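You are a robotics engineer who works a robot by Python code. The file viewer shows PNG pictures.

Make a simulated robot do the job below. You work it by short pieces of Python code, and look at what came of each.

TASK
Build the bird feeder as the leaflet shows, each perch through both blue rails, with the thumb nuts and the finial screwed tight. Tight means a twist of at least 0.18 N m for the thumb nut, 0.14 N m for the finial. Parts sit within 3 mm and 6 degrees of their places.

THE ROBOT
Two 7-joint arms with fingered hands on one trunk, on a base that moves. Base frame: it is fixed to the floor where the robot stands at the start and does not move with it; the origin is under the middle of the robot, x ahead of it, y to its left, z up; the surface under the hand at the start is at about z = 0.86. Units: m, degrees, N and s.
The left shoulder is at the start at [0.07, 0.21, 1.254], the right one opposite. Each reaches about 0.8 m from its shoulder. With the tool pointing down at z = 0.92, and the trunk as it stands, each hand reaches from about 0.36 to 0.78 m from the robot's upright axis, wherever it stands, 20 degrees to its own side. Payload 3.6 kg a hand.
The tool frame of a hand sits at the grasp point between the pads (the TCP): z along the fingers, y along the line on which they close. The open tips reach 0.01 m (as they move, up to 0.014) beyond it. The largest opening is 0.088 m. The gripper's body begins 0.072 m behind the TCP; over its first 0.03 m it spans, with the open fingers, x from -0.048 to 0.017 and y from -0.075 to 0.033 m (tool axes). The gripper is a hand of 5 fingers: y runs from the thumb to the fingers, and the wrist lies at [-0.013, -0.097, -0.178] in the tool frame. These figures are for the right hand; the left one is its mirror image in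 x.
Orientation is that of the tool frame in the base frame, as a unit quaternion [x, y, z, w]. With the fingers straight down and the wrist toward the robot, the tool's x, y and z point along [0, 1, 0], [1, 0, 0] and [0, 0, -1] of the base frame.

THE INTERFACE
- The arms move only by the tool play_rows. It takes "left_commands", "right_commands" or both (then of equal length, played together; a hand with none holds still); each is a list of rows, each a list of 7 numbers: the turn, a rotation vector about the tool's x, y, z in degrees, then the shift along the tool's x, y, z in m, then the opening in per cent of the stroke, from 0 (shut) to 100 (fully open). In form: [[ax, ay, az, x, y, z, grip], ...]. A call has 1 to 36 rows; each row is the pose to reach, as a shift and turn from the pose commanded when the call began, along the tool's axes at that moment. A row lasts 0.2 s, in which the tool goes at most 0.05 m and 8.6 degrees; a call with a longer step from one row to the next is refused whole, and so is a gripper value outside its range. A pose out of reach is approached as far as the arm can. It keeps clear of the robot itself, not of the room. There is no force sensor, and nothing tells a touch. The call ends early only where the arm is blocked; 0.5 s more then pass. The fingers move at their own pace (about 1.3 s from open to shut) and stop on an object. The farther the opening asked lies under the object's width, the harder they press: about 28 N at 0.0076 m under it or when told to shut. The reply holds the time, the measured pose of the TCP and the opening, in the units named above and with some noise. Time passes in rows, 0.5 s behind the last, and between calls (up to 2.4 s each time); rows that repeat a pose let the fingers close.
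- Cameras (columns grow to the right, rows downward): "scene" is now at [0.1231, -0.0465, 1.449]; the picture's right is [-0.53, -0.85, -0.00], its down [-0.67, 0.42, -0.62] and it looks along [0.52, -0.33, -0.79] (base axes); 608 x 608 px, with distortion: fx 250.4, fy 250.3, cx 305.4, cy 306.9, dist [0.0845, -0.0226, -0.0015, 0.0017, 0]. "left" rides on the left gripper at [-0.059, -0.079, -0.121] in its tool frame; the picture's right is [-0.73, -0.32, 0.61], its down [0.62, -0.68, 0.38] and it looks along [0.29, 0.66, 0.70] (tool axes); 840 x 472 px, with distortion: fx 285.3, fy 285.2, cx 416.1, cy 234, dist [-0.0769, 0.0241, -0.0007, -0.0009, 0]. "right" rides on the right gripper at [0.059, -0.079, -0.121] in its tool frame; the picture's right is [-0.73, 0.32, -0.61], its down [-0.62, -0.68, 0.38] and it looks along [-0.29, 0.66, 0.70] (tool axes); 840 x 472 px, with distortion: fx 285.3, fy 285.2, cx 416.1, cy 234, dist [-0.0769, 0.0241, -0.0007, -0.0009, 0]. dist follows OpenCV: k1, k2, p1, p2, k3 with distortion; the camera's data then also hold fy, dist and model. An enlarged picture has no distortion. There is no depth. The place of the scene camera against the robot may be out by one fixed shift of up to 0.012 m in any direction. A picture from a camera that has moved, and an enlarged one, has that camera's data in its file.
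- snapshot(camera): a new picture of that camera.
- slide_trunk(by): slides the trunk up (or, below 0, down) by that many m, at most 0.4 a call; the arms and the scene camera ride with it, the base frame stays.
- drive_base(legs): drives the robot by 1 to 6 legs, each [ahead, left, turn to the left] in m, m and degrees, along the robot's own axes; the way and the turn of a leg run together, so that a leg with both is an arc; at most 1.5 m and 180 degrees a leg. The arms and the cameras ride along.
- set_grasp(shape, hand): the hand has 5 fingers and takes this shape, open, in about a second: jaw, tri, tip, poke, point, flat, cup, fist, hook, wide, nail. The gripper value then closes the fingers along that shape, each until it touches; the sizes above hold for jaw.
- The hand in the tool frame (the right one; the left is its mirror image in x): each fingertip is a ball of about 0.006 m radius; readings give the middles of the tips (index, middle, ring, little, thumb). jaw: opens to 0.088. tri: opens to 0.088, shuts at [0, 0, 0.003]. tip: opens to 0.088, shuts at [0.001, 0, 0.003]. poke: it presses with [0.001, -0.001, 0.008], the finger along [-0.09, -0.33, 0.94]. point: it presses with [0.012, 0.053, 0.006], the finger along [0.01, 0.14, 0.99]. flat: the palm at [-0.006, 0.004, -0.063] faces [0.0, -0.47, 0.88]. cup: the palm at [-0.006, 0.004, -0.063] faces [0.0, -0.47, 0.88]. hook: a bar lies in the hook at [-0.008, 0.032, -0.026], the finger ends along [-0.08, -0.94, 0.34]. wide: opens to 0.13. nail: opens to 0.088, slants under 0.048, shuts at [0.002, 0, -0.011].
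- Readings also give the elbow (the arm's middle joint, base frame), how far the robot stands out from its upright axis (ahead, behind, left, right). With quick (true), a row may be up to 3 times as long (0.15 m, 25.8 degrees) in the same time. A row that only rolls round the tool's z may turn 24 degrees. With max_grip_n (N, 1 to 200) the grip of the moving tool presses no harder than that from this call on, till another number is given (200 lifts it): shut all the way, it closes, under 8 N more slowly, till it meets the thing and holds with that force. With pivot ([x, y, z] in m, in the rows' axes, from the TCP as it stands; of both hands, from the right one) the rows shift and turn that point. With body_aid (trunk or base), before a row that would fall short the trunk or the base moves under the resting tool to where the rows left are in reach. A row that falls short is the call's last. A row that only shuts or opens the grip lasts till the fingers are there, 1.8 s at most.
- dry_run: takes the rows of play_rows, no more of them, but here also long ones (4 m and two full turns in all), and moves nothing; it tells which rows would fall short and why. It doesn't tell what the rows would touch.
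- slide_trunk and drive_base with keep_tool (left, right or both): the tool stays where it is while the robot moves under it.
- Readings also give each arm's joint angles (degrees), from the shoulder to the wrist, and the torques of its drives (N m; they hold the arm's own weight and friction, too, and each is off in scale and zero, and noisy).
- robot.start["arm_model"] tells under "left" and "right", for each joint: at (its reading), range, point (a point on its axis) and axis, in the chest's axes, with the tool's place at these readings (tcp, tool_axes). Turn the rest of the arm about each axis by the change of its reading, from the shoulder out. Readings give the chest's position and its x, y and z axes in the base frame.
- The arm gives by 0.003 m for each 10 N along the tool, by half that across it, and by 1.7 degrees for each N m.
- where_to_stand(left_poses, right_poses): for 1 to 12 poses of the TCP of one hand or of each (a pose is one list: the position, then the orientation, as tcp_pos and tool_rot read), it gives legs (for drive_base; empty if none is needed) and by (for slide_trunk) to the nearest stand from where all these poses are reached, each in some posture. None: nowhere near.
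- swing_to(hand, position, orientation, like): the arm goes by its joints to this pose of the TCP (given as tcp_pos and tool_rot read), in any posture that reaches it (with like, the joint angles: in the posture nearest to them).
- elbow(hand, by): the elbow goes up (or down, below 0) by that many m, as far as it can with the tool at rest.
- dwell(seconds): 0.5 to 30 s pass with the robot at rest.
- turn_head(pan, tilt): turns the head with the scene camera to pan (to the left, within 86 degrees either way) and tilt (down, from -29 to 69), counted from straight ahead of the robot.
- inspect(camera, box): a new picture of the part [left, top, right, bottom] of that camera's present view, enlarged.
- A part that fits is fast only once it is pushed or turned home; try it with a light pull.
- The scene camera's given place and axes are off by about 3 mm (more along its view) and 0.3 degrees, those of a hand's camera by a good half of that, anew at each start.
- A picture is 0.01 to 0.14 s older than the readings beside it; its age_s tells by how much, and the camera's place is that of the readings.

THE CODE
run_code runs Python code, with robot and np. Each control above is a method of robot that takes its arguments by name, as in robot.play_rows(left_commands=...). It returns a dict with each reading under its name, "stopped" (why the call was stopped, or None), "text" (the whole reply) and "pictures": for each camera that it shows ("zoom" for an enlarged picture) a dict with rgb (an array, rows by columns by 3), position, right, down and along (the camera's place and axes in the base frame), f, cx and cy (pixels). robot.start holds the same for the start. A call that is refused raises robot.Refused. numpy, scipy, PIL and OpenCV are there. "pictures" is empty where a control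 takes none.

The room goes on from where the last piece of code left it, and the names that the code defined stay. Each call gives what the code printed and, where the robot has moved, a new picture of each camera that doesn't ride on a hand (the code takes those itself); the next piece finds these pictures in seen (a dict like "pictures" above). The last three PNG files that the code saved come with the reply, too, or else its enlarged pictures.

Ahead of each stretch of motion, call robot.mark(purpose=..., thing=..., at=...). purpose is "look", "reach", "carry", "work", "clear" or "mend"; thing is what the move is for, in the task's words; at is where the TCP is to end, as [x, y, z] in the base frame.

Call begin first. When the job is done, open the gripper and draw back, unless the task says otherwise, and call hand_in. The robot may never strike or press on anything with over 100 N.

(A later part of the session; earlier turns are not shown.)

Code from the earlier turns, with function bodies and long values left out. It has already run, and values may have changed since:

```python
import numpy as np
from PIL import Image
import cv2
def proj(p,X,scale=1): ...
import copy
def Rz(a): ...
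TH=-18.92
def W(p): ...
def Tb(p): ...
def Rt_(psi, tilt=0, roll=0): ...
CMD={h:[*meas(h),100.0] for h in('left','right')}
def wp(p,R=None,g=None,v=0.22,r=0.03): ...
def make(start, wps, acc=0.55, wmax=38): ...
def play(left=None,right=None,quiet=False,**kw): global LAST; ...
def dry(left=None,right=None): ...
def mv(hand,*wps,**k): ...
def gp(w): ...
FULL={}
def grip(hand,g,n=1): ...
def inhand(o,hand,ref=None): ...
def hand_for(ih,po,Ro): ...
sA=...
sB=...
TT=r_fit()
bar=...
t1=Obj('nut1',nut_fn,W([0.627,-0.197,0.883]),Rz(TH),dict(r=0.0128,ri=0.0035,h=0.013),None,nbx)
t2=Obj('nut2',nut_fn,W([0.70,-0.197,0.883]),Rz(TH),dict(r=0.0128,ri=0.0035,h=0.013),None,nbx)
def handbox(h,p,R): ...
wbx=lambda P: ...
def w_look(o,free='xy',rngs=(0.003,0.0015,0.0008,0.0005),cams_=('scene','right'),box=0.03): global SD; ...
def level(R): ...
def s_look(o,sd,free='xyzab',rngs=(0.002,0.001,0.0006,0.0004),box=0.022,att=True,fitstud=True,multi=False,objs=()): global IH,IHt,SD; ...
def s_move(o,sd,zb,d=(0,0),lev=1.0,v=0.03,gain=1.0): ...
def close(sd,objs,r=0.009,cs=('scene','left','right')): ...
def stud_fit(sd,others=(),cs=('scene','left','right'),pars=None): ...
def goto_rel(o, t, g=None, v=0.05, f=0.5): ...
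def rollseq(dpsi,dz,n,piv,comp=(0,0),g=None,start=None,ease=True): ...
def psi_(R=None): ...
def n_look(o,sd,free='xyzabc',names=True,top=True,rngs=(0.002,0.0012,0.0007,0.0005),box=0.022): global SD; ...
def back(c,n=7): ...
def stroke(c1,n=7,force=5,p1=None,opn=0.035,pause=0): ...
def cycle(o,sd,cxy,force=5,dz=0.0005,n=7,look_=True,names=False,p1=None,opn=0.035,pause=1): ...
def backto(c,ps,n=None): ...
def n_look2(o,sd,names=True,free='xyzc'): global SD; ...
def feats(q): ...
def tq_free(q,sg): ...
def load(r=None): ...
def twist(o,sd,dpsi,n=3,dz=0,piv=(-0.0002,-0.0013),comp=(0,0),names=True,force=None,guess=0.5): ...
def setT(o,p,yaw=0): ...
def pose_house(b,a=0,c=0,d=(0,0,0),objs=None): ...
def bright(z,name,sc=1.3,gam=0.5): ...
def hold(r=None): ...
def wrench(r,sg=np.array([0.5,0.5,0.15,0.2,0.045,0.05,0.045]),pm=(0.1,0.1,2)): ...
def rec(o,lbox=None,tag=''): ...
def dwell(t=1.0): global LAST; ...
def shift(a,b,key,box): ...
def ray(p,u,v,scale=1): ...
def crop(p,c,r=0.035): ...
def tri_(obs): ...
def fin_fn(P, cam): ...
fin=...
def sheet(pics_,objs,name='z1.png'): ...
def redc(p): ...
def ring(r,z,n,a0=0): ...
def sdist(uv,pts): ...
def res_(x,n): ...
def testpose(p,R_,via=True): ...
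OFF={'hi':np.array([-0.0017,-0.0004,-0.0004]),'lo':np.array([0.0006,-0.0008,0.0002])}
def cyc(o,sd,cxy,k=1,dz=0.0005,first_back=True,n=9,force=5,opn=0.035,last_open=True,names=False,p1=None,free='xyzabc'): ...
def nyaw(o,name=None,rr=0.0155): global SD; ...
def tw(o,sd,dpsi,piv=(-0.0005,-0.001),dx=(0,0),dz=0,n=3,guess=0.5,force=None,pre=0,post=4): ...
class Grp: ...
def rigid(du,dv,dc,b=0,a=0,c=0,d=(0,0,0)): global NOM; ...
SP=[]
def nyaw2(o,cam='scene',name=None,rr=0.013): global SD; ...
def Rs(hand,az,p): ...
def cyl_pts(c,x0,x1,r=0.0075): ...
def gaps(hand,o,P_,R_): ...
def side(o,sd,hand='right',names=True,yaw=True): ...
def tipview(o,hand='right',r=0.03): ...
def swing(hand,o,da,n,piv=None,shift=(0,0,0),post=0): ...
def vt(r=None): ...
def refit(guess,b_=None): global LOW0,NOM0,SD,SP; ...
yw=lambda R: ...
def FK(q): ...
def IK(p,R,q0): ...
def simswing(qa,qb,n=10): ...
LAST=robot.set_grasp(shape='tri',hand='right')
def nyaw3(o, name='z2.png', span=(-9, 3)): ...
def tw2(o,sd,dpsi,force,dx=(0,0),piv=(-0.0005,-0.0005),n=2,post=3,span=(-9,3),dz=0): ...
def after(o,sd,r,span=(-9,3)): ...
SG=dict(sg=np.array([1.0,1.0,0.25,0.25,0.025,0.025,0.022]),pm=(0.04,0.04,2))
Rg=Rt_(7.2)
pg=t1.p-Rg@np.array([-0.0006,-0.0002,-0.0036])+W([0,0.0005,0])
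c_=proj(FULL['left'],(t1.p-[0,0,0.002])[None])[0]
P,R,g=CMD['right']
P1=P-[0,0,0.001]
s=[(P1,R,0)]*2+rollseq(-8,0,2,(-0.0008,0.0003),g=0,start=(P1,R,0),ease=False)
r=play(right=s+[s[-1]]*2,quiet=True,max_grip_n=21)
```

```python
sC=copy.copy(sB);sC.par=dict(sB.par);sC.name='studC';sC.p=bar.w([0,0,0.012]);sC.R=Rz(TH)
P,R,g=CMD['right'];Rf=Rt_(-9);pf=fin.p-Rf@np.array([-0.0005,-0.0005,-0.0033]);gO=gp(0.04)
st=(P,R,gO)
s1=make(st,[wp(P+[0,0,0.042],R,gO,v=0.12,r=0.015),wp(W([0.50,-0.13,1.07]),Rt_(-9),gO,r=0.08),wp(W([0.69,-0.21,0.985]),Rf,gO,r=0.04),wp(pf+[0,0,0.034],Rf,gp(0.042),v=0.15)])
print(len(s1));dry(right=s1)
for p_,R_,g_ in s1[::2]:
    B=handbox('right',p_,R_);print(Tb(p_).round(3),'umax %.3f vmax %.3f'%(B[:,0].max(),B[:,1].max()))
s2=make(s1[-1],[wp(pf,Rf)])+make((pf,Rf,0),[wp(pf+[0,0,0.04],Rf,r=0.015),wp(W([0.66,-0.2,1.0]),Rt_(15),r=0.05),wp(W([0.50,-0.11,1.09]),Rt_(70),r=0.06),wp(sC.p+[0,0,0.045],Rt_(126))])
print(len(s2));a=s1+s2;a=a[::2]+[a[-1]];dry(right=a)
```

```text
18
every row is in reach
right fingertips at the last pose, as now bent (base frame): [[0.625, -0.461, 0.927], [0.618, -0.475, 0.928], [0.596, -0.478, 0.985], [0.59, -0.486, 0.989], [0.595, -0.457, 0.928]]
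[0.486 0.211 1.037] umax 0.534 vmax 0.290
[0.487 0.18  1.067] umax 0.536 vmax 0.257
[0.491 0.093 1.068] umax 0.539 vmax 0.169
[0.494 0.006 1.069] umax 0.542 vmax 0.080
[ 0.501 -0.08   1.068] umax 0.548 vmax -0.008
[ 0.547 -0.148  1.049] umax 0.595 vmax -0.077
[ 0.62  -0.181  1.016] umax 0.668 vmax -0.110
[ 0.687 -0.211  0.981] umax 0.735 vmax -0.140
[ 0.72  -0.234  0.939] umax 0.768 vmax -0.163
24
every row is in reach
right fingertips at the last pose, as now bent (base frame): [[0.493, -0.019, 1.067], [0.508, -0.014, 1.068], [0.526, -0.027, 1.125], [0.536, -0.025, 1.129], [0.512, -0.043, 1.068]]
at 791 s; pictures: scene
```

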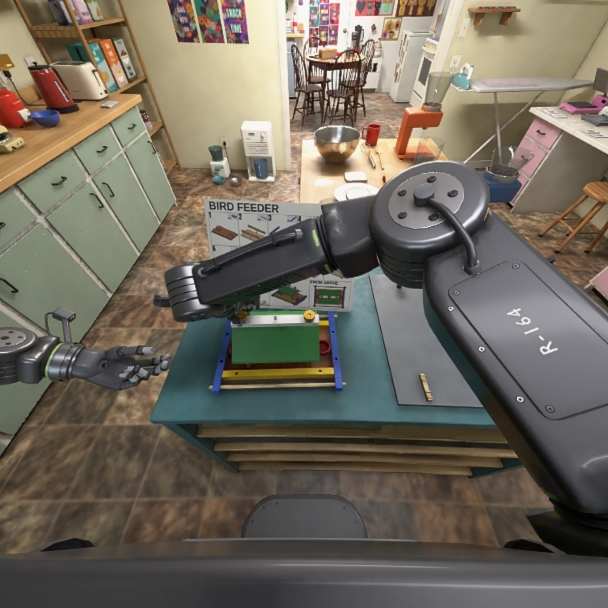

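```python
robot.mark(purpose='clear',thing='left thumb nut',at=[float(x) for x in P+[0,0,0.04]])
r=play(right=grip('right',gO),quiet=True);print(np.round(wrench(r,**SG)[0],2))
n_look(t1,sA,free='xyz',names=False);nyaw(t1)
sC.p=bar.w([0,0,0.012]);stud_fit(sC,others=[t1,t2])
robot.mark(purpose='reach',thing='finial',at=[float(x) for x in pf])
play(right=s1)
```

```text
[ 0.05 -0.08 -0.22  0.   -0.   -0.01]
nut1 T[0.4852 0.2094 1.0296] yaw -38.80 ry 0.00 rx 0.00 | in true tool [-0.3 -0.6 -4.3] true-cmd [ 0.4 -1.8  0.8] psi -15.8
   bar T[0.4867 0.1356 1.0128] yaw 1.24 ry 0.15 rx 0.18 | roof T[0.4861 0.1357 1.0014] yaw 0.98 ry -0.18 rx -0.14 | gableA T[0.4854 0.2095 0.8785] yaw 0.59 ry -0.17 rx -0.29 | gableB T[0.4871 0.0604 0.8785] yaw -179.12 ry -0.12 rx 0.90
yaw [(np.float64(-38.6), np.float64(53.9)), (np.float64(-38.4), np.float64(53.9)), (np.float64(-38.5), np.float64(53.9)), (np.float64(-31.3), np.float64(36.5)), (np.float64(-49.5), np.float64(35.4))]
studC T[0.4866 0.1355 1.0255] yaw 0.00 ry 0.00 rx 0.00 {'r': 0.0027, 'rt': 0.0021, 'L': 0.01}
t 797.8 stopped: None
  right T [ 0.7267 -0.2386  0.9303] err mm [ 0.9  0.1 -0.1] deg [-0.01  0.16 -0.23] open 0.0414 q [83.6, 29.4, -114.0, 43.5, 83.9, -34.3, 35.9] tq [24.16, 1.38, 2.43, -1.57, -0.12, 0.33, 0.02]
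at 798 s; pictures: scene, z1.png, z2.png, z3.png
```

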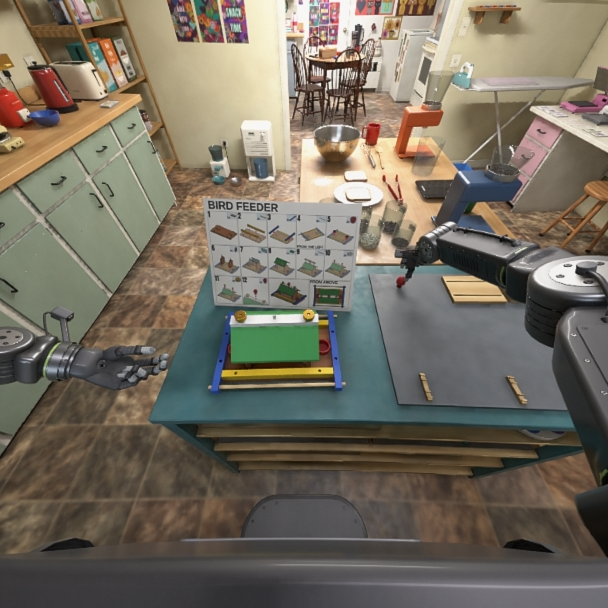

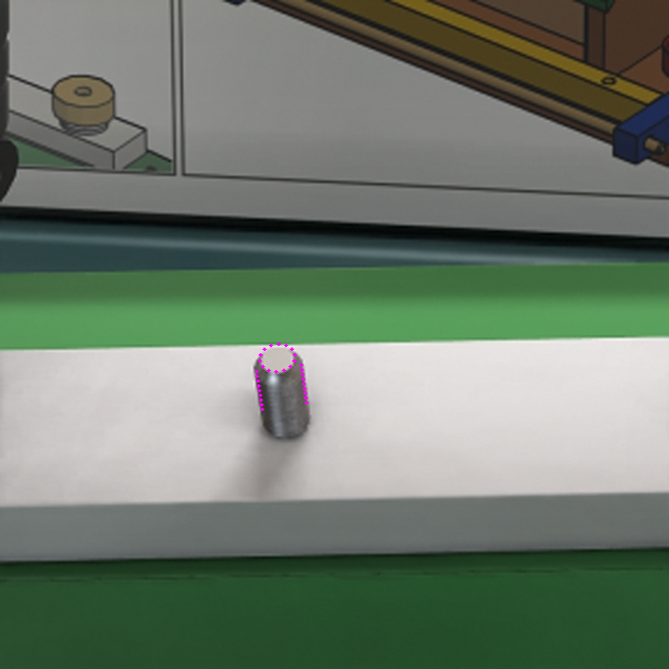

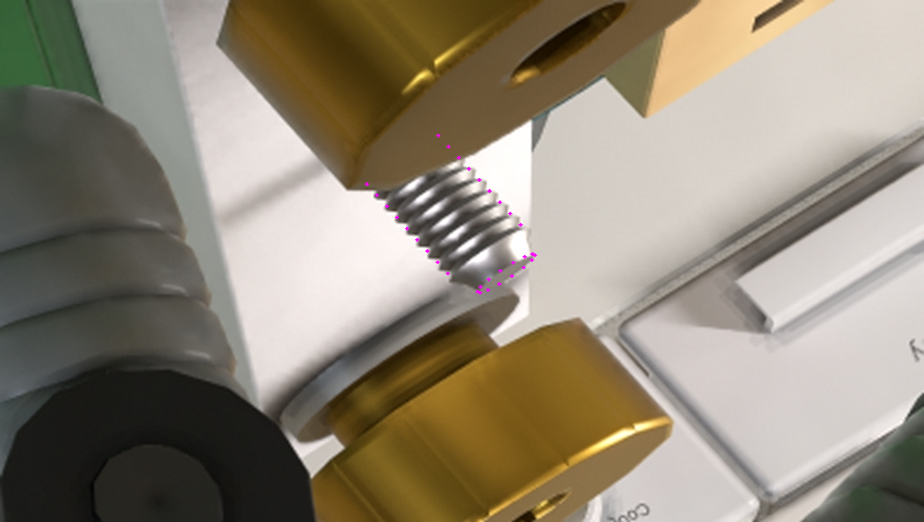

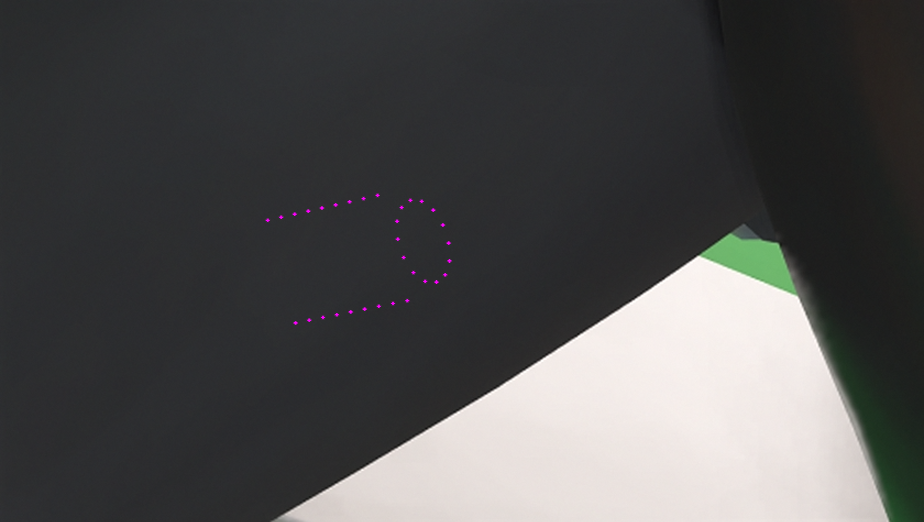

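```python
x=w_look(fin,free='xyc',box=0.032)
print(TT['right'][1].T@(fin.p-TT['right'][0])*1000)
```

```text
finial T[ 0.7244 -0.239   0.8997] yaw -11.01 ry 0.00 rx 0.00
true-cmd [ 0.77 -2.96  0.55] tips (T) from finial [[29.4, -0.8, 28.3], [27.8, -13.8, 28.6], [-7.2, -22.2, 78.5], [-8.6, -31.4, 83.1], [-25.1, 2.5, 28.7]]
[ 2.4572 -2.6327 31.2407]
at 798 s; pictures: z1.png, z2.png
```

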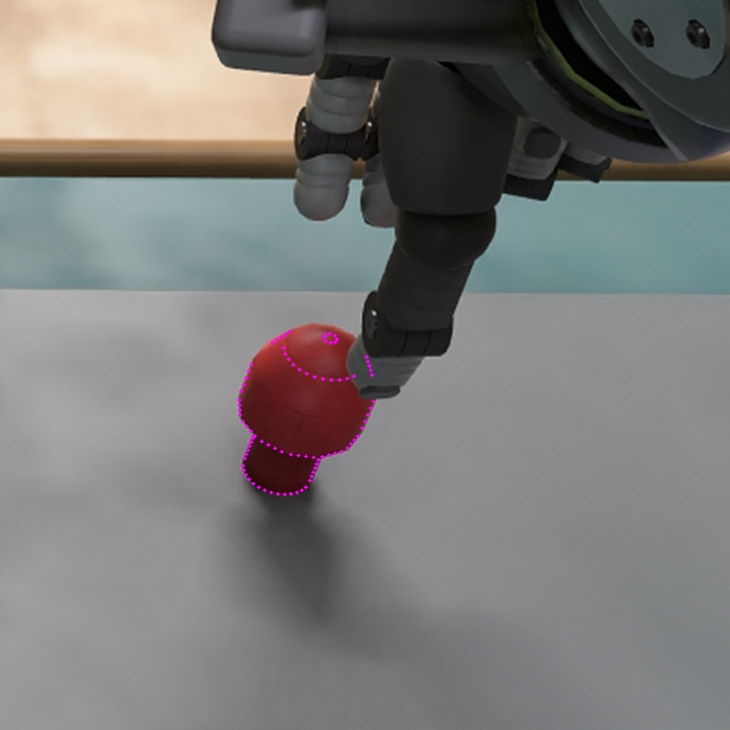

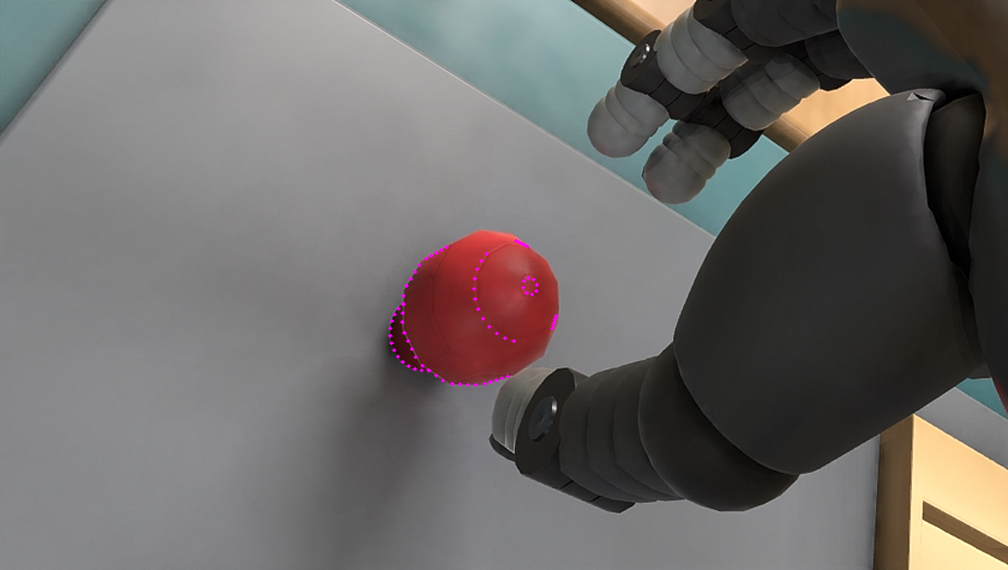

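```python
goto_rel(fin,(-0.0005,-0.0003,-0.0033),g=gp(0.038),v=0.06,f=0.4)
x=w_look(fin,free='xyc',box=0.026)
print(TT['right'][1].T@(fin.p-TT['right'][0])*1000,LAST['right_fingertips'])
z=[p for p,g in SP if g=='right'][0];im=z['rgb'].astype(float);im=255*(im/255)**0.6;Image.fromarray(cv2.resize(im.astype(np.uint8),None,fx=1.6,fy=1.6,interpolation=cv2.INTER_CUBIC)).save('z3.png')
```

```text
finial T[ 0.7247 -0.2389  0.8997] yaw -9.63 ry 0.00 rx 0.00
true-cmd [ 0.09 -2.82 -1.44] tips (T) from finial [[24.2, 3.1, -7.8], [23.2, -10.7, -8.9], [-10.0, -19.0, 42.0], [-11.4, -28.2, 46.6], [-26.0, 3.8, -7.4]]
[-0.3681  0.6292 -5.2916] [[0.0067, 0.024, 0.0025], [-0.0071, 0.0253, 0.0036], [-0.0209, -0.0061, -0.0472], [-0.0302, -0.006, -0.0518], [-0.0008, -0.0256, 0.0021]]
at 799 s; pictures: scene, z1.png, z2.png, z3.png
```

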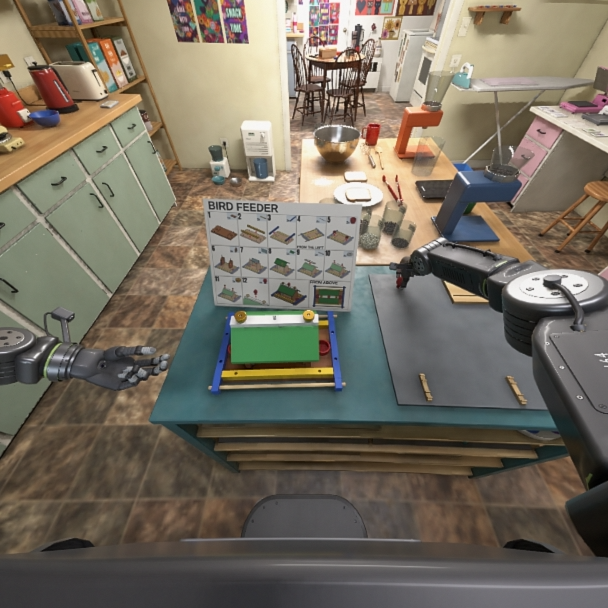

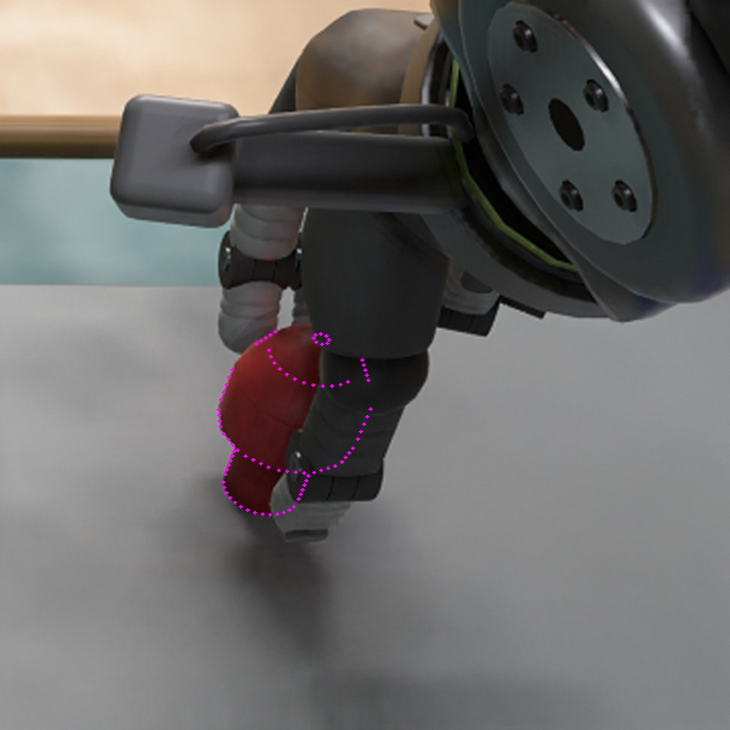

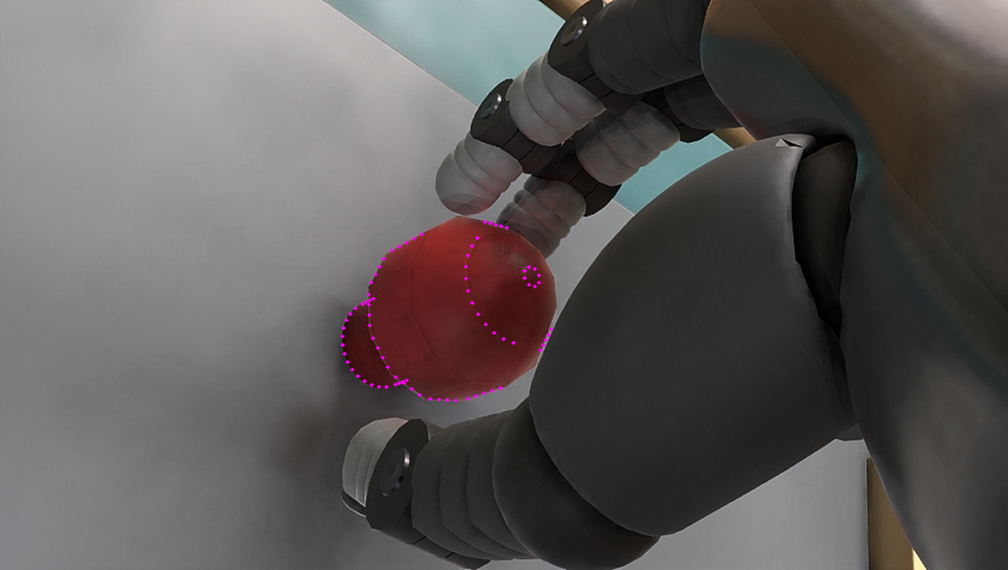

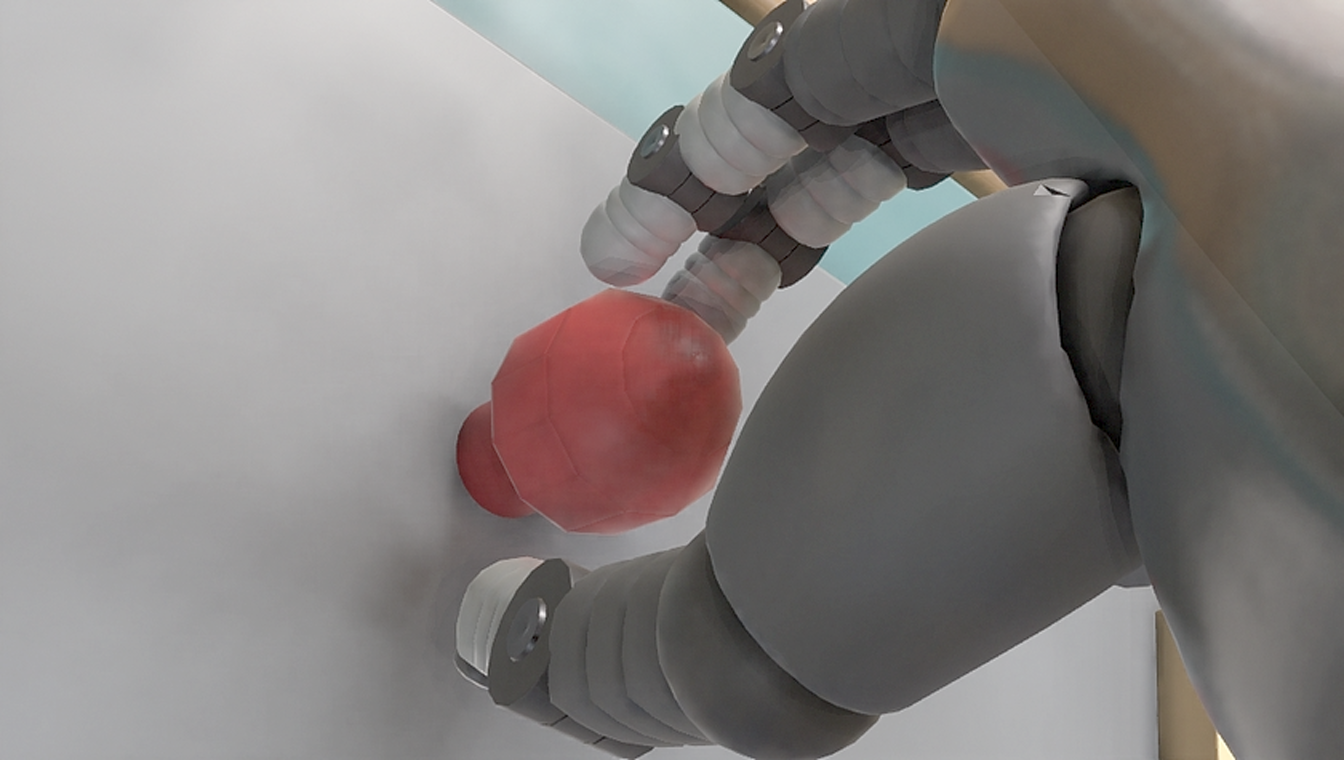

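```python
P,R,g=CMD['right'];P1=P+[0,0,0.0012]+R@[0,0.0004,0]
r=play(right=[(P1,R,g),(P1,R,0),(P1,R,0)],max_grip_n=5,quiet=True);print(r['time'],r['right_opening'],r['right_fingertips'])
x=w_look(fin,free='xyzab',box=0.026)
IH=inhand(fin,'right');IHt=inhand(fin,'right',ref=TT['right'])
```

```text
801.1 0.0222 [[0.0075, 0.0165, 0.0029], [-0.0072, 0.0155, 0.0024], [-0.0198, -0.0058, -0.0524], [-0.0295, -0.0059, -0.0569], [0.0, -0.0185, 0.0017]]
finial T[ 0.7199 -0.2365  0.9024] yaw -9.61 ry -3.28 rx -0.29
true-cmd [-1.24 -2.05 -0.67] tips (T) from finial [[20.8, 3.6, -8.9], [17.5, -10.8, -8.4], [-5.5, -19.6, 46.5], [-7.2, -29.2, 51.0], [-14.9, 1.8, -7.7]]
finial in hand [-1.6 -4.4 -5.3] [-0.61 -3.28 -0.29]
finial in hand [ 0.6 -3.5 -6. ] [-0.42 -3.26 -0.12]
at 801 s; pictures: scene, z1.png, z2.png
```

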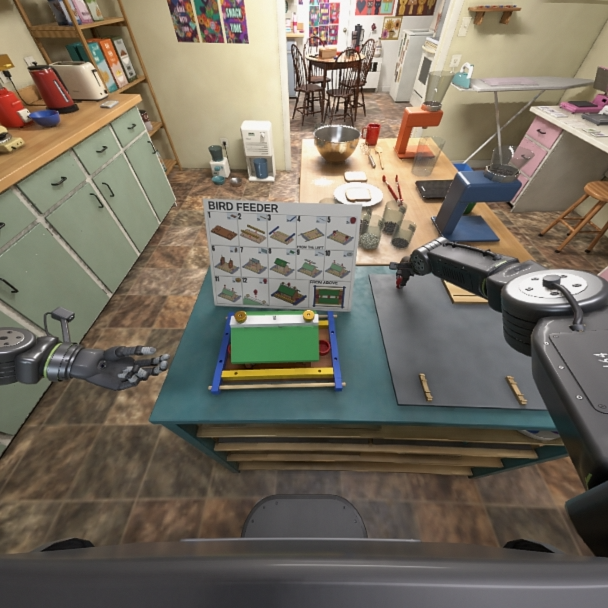

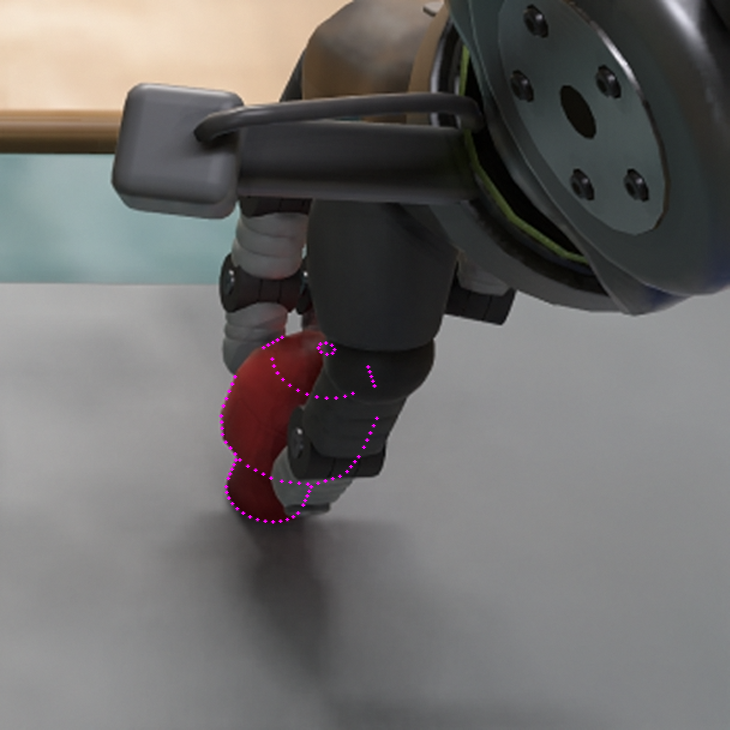

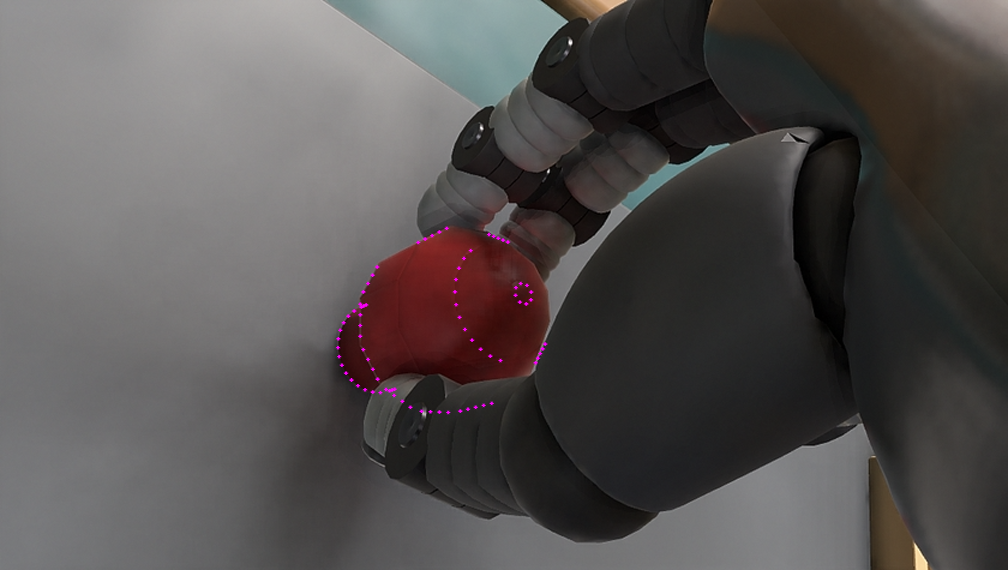

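```python
P,R,g=CMD['right'];IHt=(np.array([0.0,-0.0008,-0.004]),IHt[1]);IH=(np.array([-0.0005,-0.001,-0.004]),IH[1])
Rg=Rt_(132);pg=sC.p+[0,0,0.026+0.009]-Rg@np.array([0,-0.0008,0])-W(OFF['hi'])
s=mv('right',wp(P+[0,0,0.04],R,r=0.015,v=0.1),wp(W([0.66,-0.2,1.0]),Rt_(15),r=0.05),wp(W([0.50,-0.11,1.085]),Rt_(70),r=0.06),wp(W([0.487,0.10,1.08]),Rt_(125),r=0.02),wp(pg,Rg,v=0.08))
print(len(s));
for p_,R_,g_ in s[::2]:
    B=handbox('right',p_,R_);i=np.argmax(B[:,1]);print(Tb(p_).round(3),round(psi_(R_)),'umax %.3f'%B[:,0].max(),'vmax at',B[i].round(3))
a=s[::2]+[s[-1]];a+=rollseq(-172,-0.012,6,(0,0),start=s[-1]);a+=rollseq(180,-0.008,6,(0,0),start=a[-1]);a+=rollseq(-180,0,6,(0,0),start=a[-1]);r=dry(right=a)
```

```text
24
[ 0.724 -0.236  0.909] -9 umax 0.772 vmax at [ 0.656 -0.165  1.03 ]
[ 0.717 -0.232  0.944] -6 umax 0.764 vmax at [ 0.645 -0.164  1.065]
[ 0.679 -0.21   0.981] 8 umax 0.730 vmax at [ 0.592 -0.163  1.102]
[ 0.637 -0.187  1.012] 23 umax 0.697 vmax at [ 0.67  -0.151  1.121]
[ 0.593 -0.162  1.036] 38 umax 0.658 vmax at [ 0.616 -0.119  1.145]
[ 0.55  -0.138  1.059] 53 umax 0.615 vmax at [ 0.561 -0.09   1.168]
[ 0.514 -0.107  1.077] 68 umax 0.576 vmax at [ 0.513 -0.058  1.186]
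[ 0.497 -0.06   1.084] 83 umax 0.550 vmax at [ 0.483 -0.013  1.193]
[ 0.493 -0.003  1.082] 98 umax 0.548 vmax at [0.535 0.048 1.191]
[0.49  0.054 1.081] 113 umax 0.554 vmax at [0.516 0.114 1.19 ]
[0.487 0.099 1.078] 125 umax 0.555 vmax at [0.501 0.163 1.187]
[0.488 0.127 1.066] 130 umax 0.560 vmax at [0.495 0.192 1.175]
every row is in reach
right fingertips at the last pose, as now bent (base frame): [[0.521, -0.039, 1.038], [0.508, -0.047, 1.038], [0.485, -0.035, 1.093], [0.477, -0.04, 1.098], [0.496, -0.013, 1.039]]
at 801 s; pictures: scene
```

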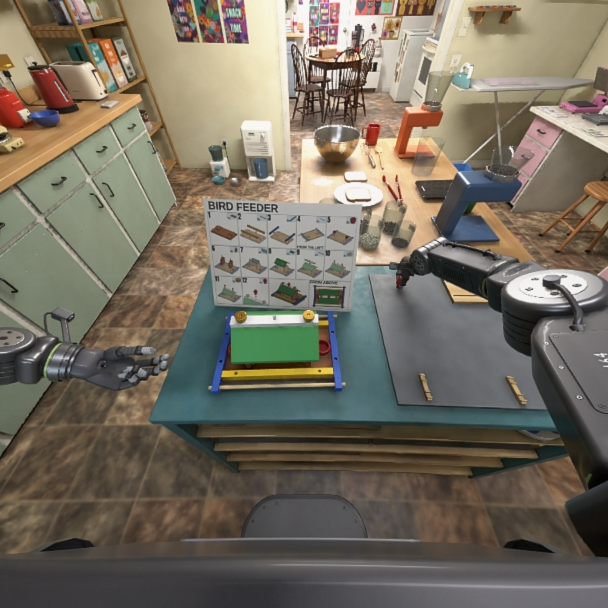

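```python
robot.mark(purpose='carry',thing='finial',at=[float(x) for x in pg])
play(right=s+[s[-1]])
e=s_look(fin,sC,free='xyzabc',multi=True,box=0.03,objs=(t1,t2))
```

```text
t 807.2 stopped: None
  right T [0.4886 0.1352 1.0608] err mm [ 0.6 -0.9  0.1] deg [-0.12  0.2  -0.12] open 0.0221 q [92.0, 9.8, -97.3, 69.1, 131.0, -75.4, -79.9] tq [22.14, 0.8, 4.24, -0.12, 0.28, -0.05, 0.04]
finial T[0.4885 0.1347 1.0643] yaw 134.89 ry -2.46 rx 0.87 scores [157, 152, 153, 157, 148]
finial T[0.4883 0.1349 1.0644] yaw 134.46 ry -2.08 rx 0.94
finial in hand [ 0.5 -1.2 -3.7] [ 2.46 -2.08  0.94]
ERR bottom centre - stud tip [ 0.66 -0.14  8.93] tilt 2.3 true-cmd [-1.28 -0.06  0.03]
at 807 s; pictures: scene, z1.png, z2.png, z3.png
```

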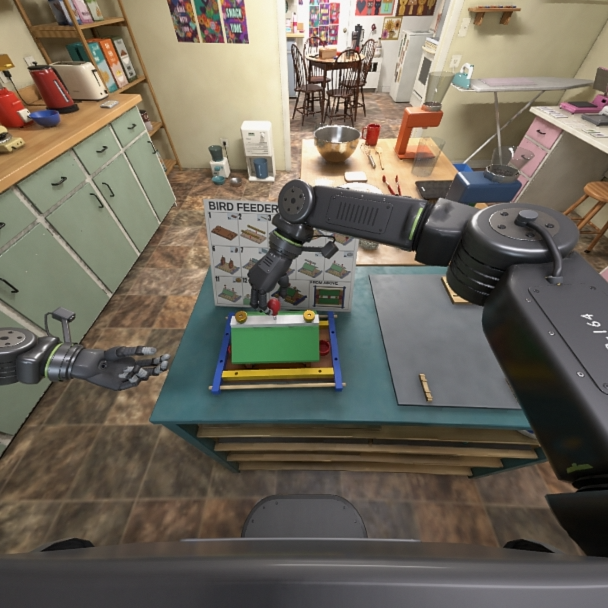

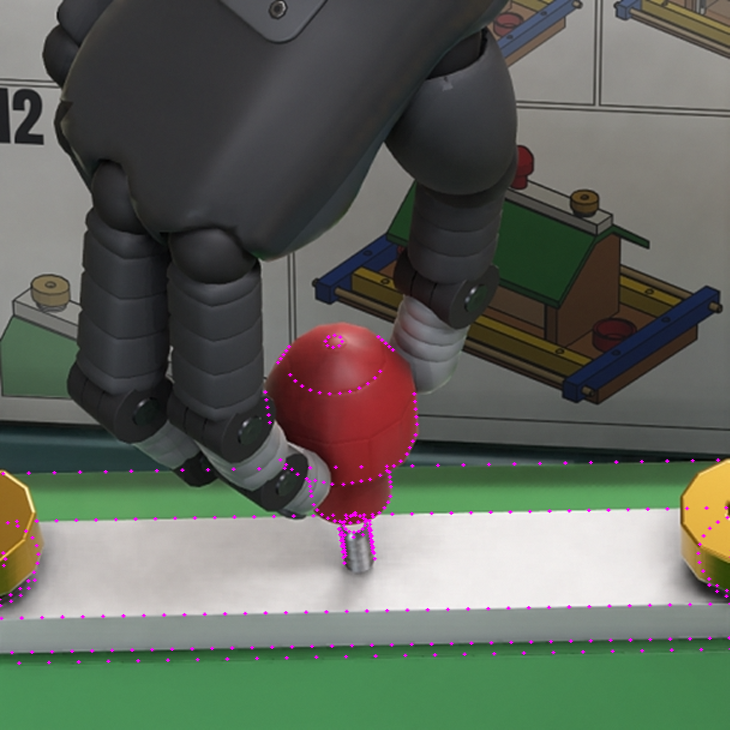

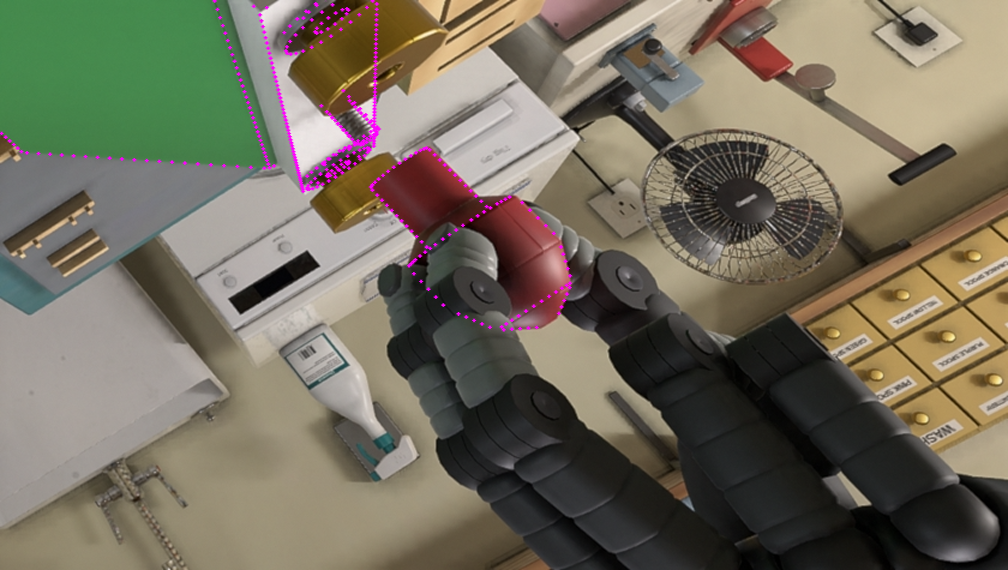

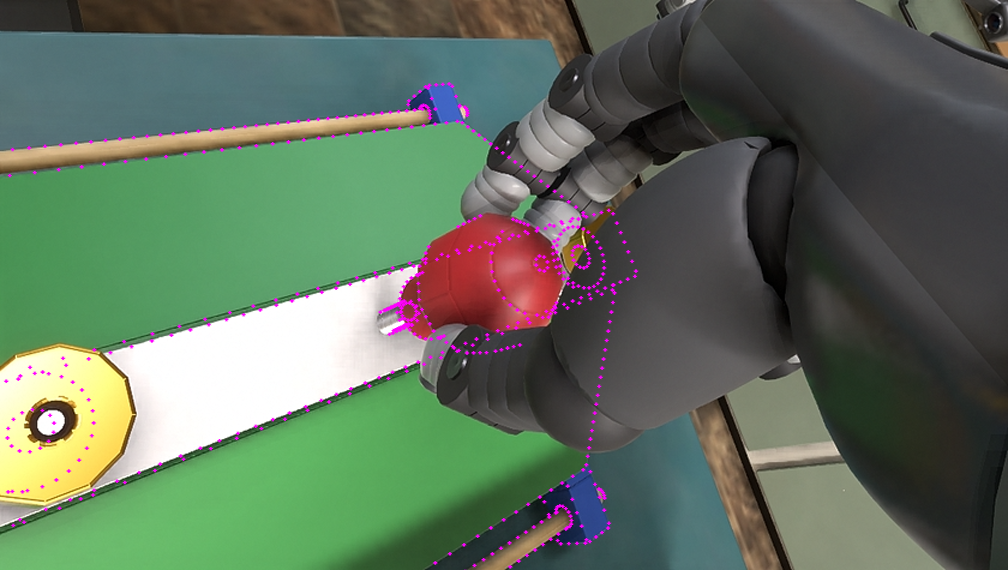

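```python
s_move(fin,sC,0.002)
e=s_look(fin,sC,free='xyzab',box=0.03,objs=(t1,t2));_=close(sC,[fin],r=0.013)
```

```text
2 rows None
finial T[0.4866 0.1347 1.0574] yaw 134.50 ry -0.14 rx -0.28
finial in hand [ 1.  -1.8 -3.6] [ 2.48 -2.22  0.66]
ERR bottom centre - stud tip [ 0.12 -0.62  1.91] tilt 0.3 true-cmd [-1.23 -0.78 -0.13]
at 808 s; pictures: scene, z1.png, z2.png, z3.png
```

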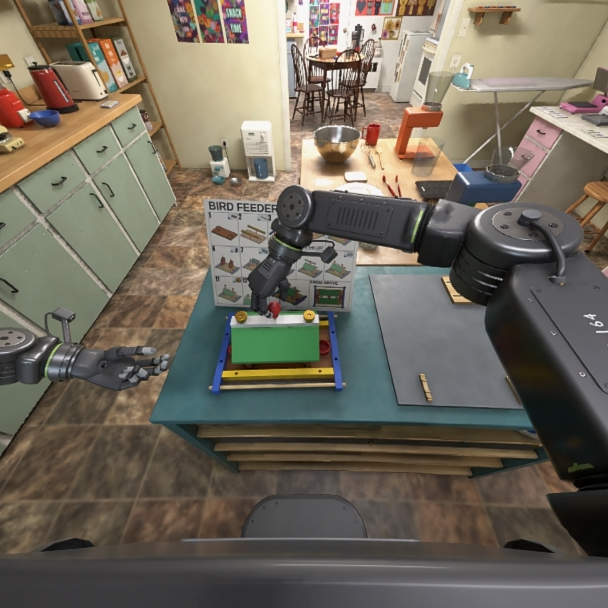

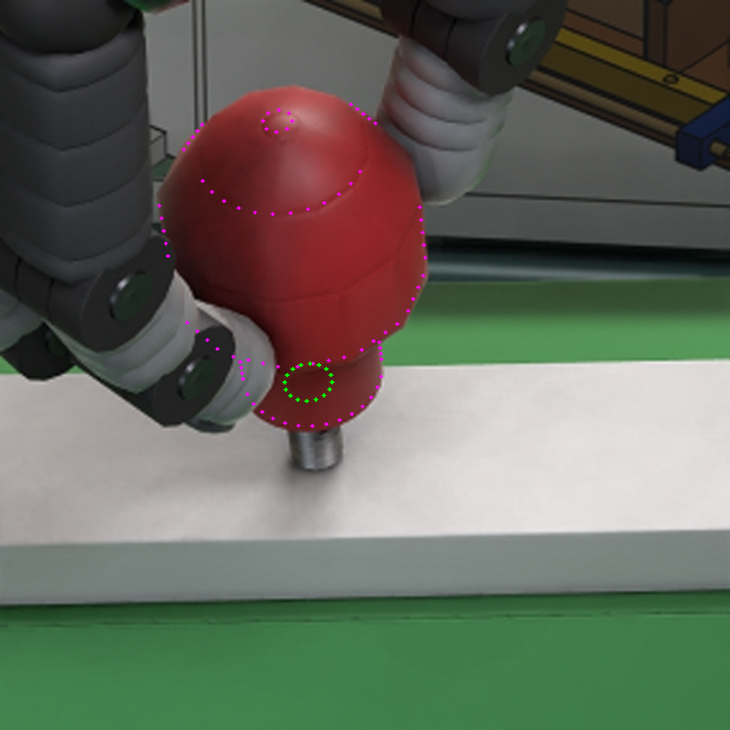

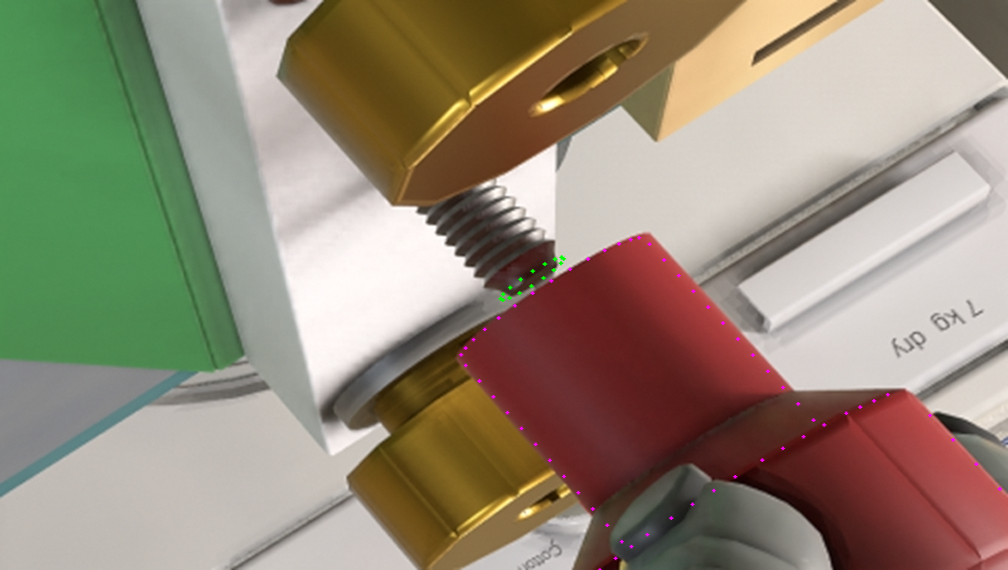

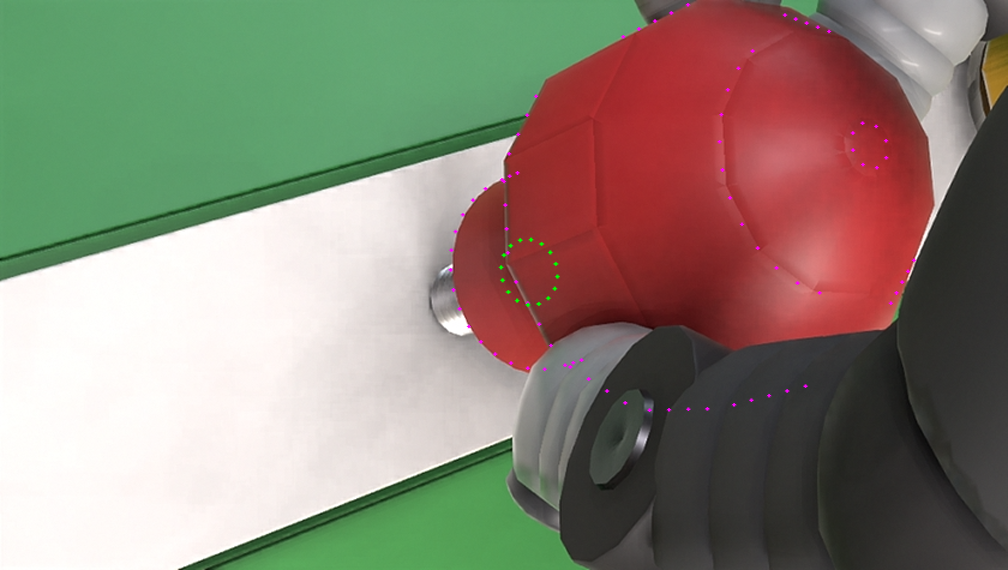

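```python
P,R=hand_for(IH,sC.p+W([-0.0001,0.0001,0.0008+0.030]),level(fin.R));P2=P+[0,0,-0.0028]
r=play(right=[(P,R,0),((P+P2)/2,R,0),(P2,R,0)],quiet=True)
e=s_look(fin,sC,free='xyzab',box=0.03,objs=(t1,t2));_=close(sC,[fin],r=0.013);print(np.round(wrench(r,**SG)[0],2))
```

```text
finial T[0.486  0.1359 1.0536] yaw 134.52 ry 0.55 rx 0.23
finial in hand [ 1.1 -1.3 -3.8] [ 2.51 -1.67  0.89]
ERR bottom centre - stud tip [-0.41  0.11 -1.84] tilt 0.6 true-cmd [-1.55 -0.82  0.2 ]
[-0.23  0.19  0.42  0.01 -0.   -0.04]
at 809 s; pictures: scene, z1.png, z2.png, z3.png
```

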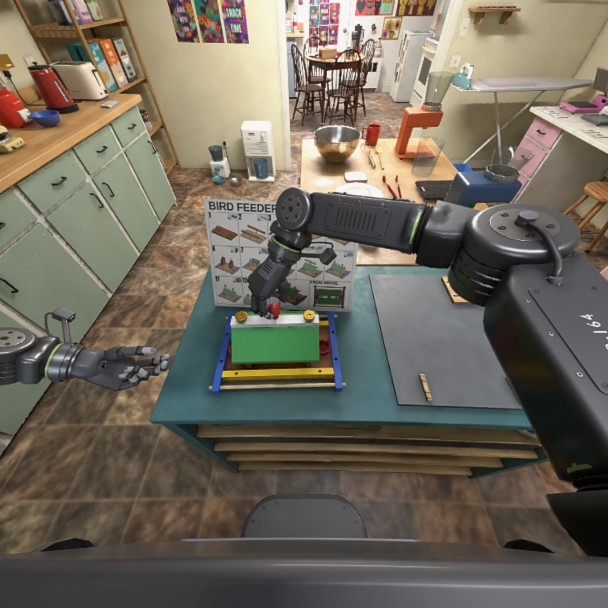

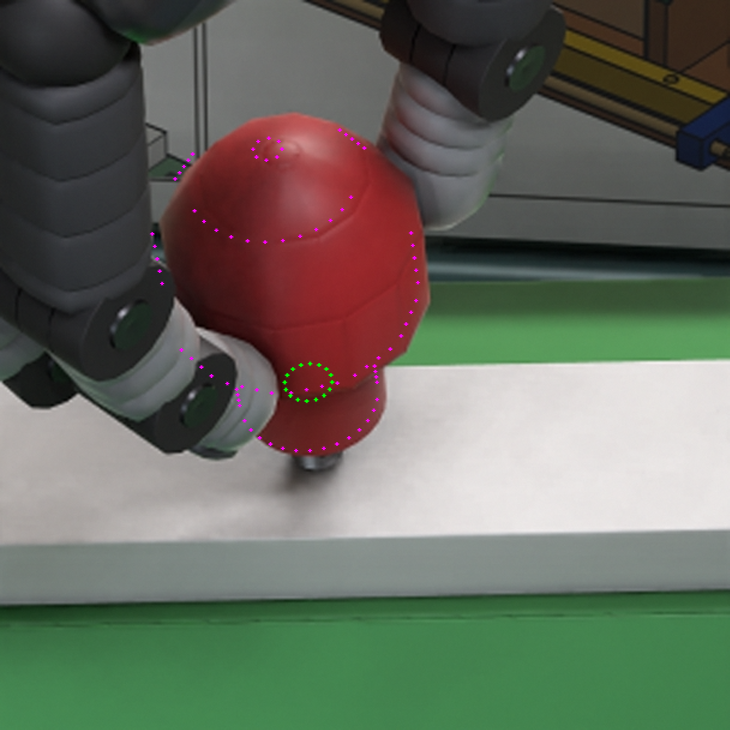

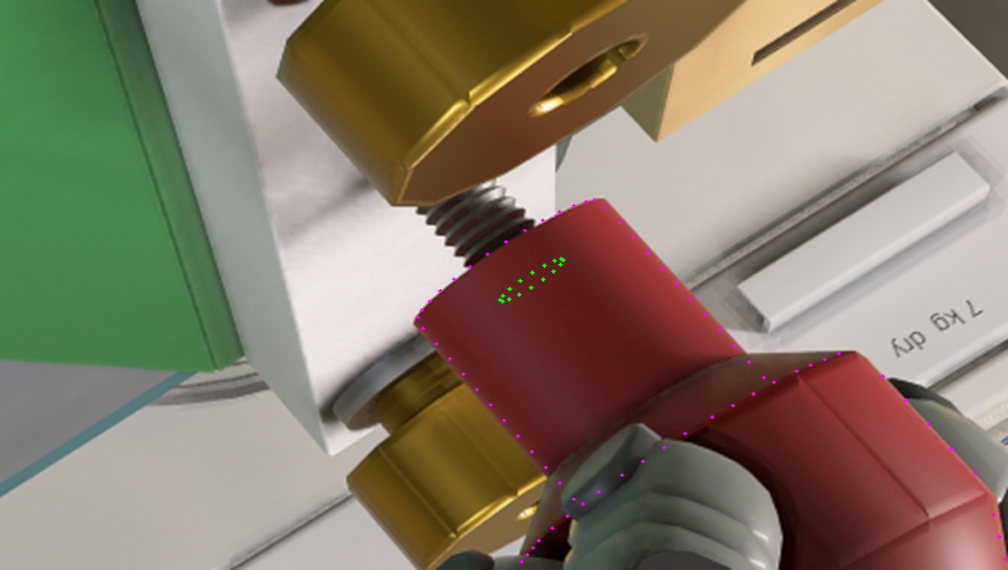

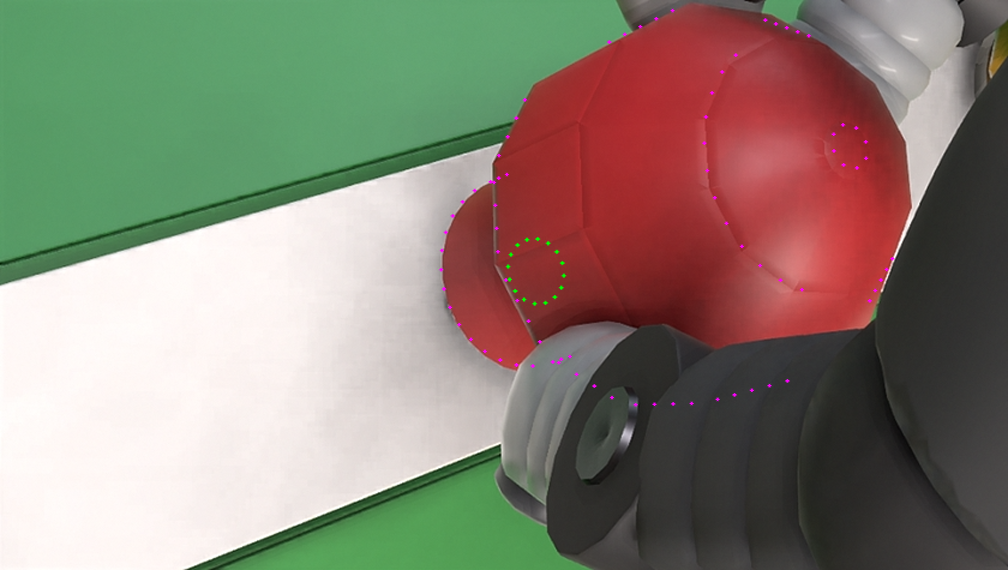

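```python
P,R,g=CMD['right'];P2=P+W([0.0002,0.0005,-0.0025])
r=play(right=[((P+P2)/2,R,0),(P2,R,0),(P2,R,0)],quiet=True)
e=s_look(fin,sC,free='xyzab',box=0.03,objs=(t1,t2),multi=True);_=close(sC,[fin],r=0.013);print(np.round(wrench(r,**SG)[0],2),r['right_fingertips'])
```

```text
finial T[0.4866 0.136  1.0514] yaw 134.57 ry 0.52 rx 0.39 scores [162, 152, 149, 161, 167]
finial T[0.4865 0.1361 1.0514] yaw 134.57 ry 0.36 rx 0.42
finial in hand [ 1.1 -1.7 -4.1] [ 2.56 -1.86  1.07]
ERR bottom centre - stud tip [-0.13  0.34 -4.04] tilt 0.6 true-cmd [-1.49 -0.97  0.51]
[-0.15 -0.02 -0.03 -0.    0.   -0.07] [[0.0075, 0.0165, 0.0029], [-0.0072, 0.0155, 0.0024], [-0.0216, -0.0043, -0.0536], [-0.031, -0.0049, -0.0574], [0.0, -0.0185, 0.0017]]
at 810 s; pictures: scene, z1.png, z2.png, z3.png
```

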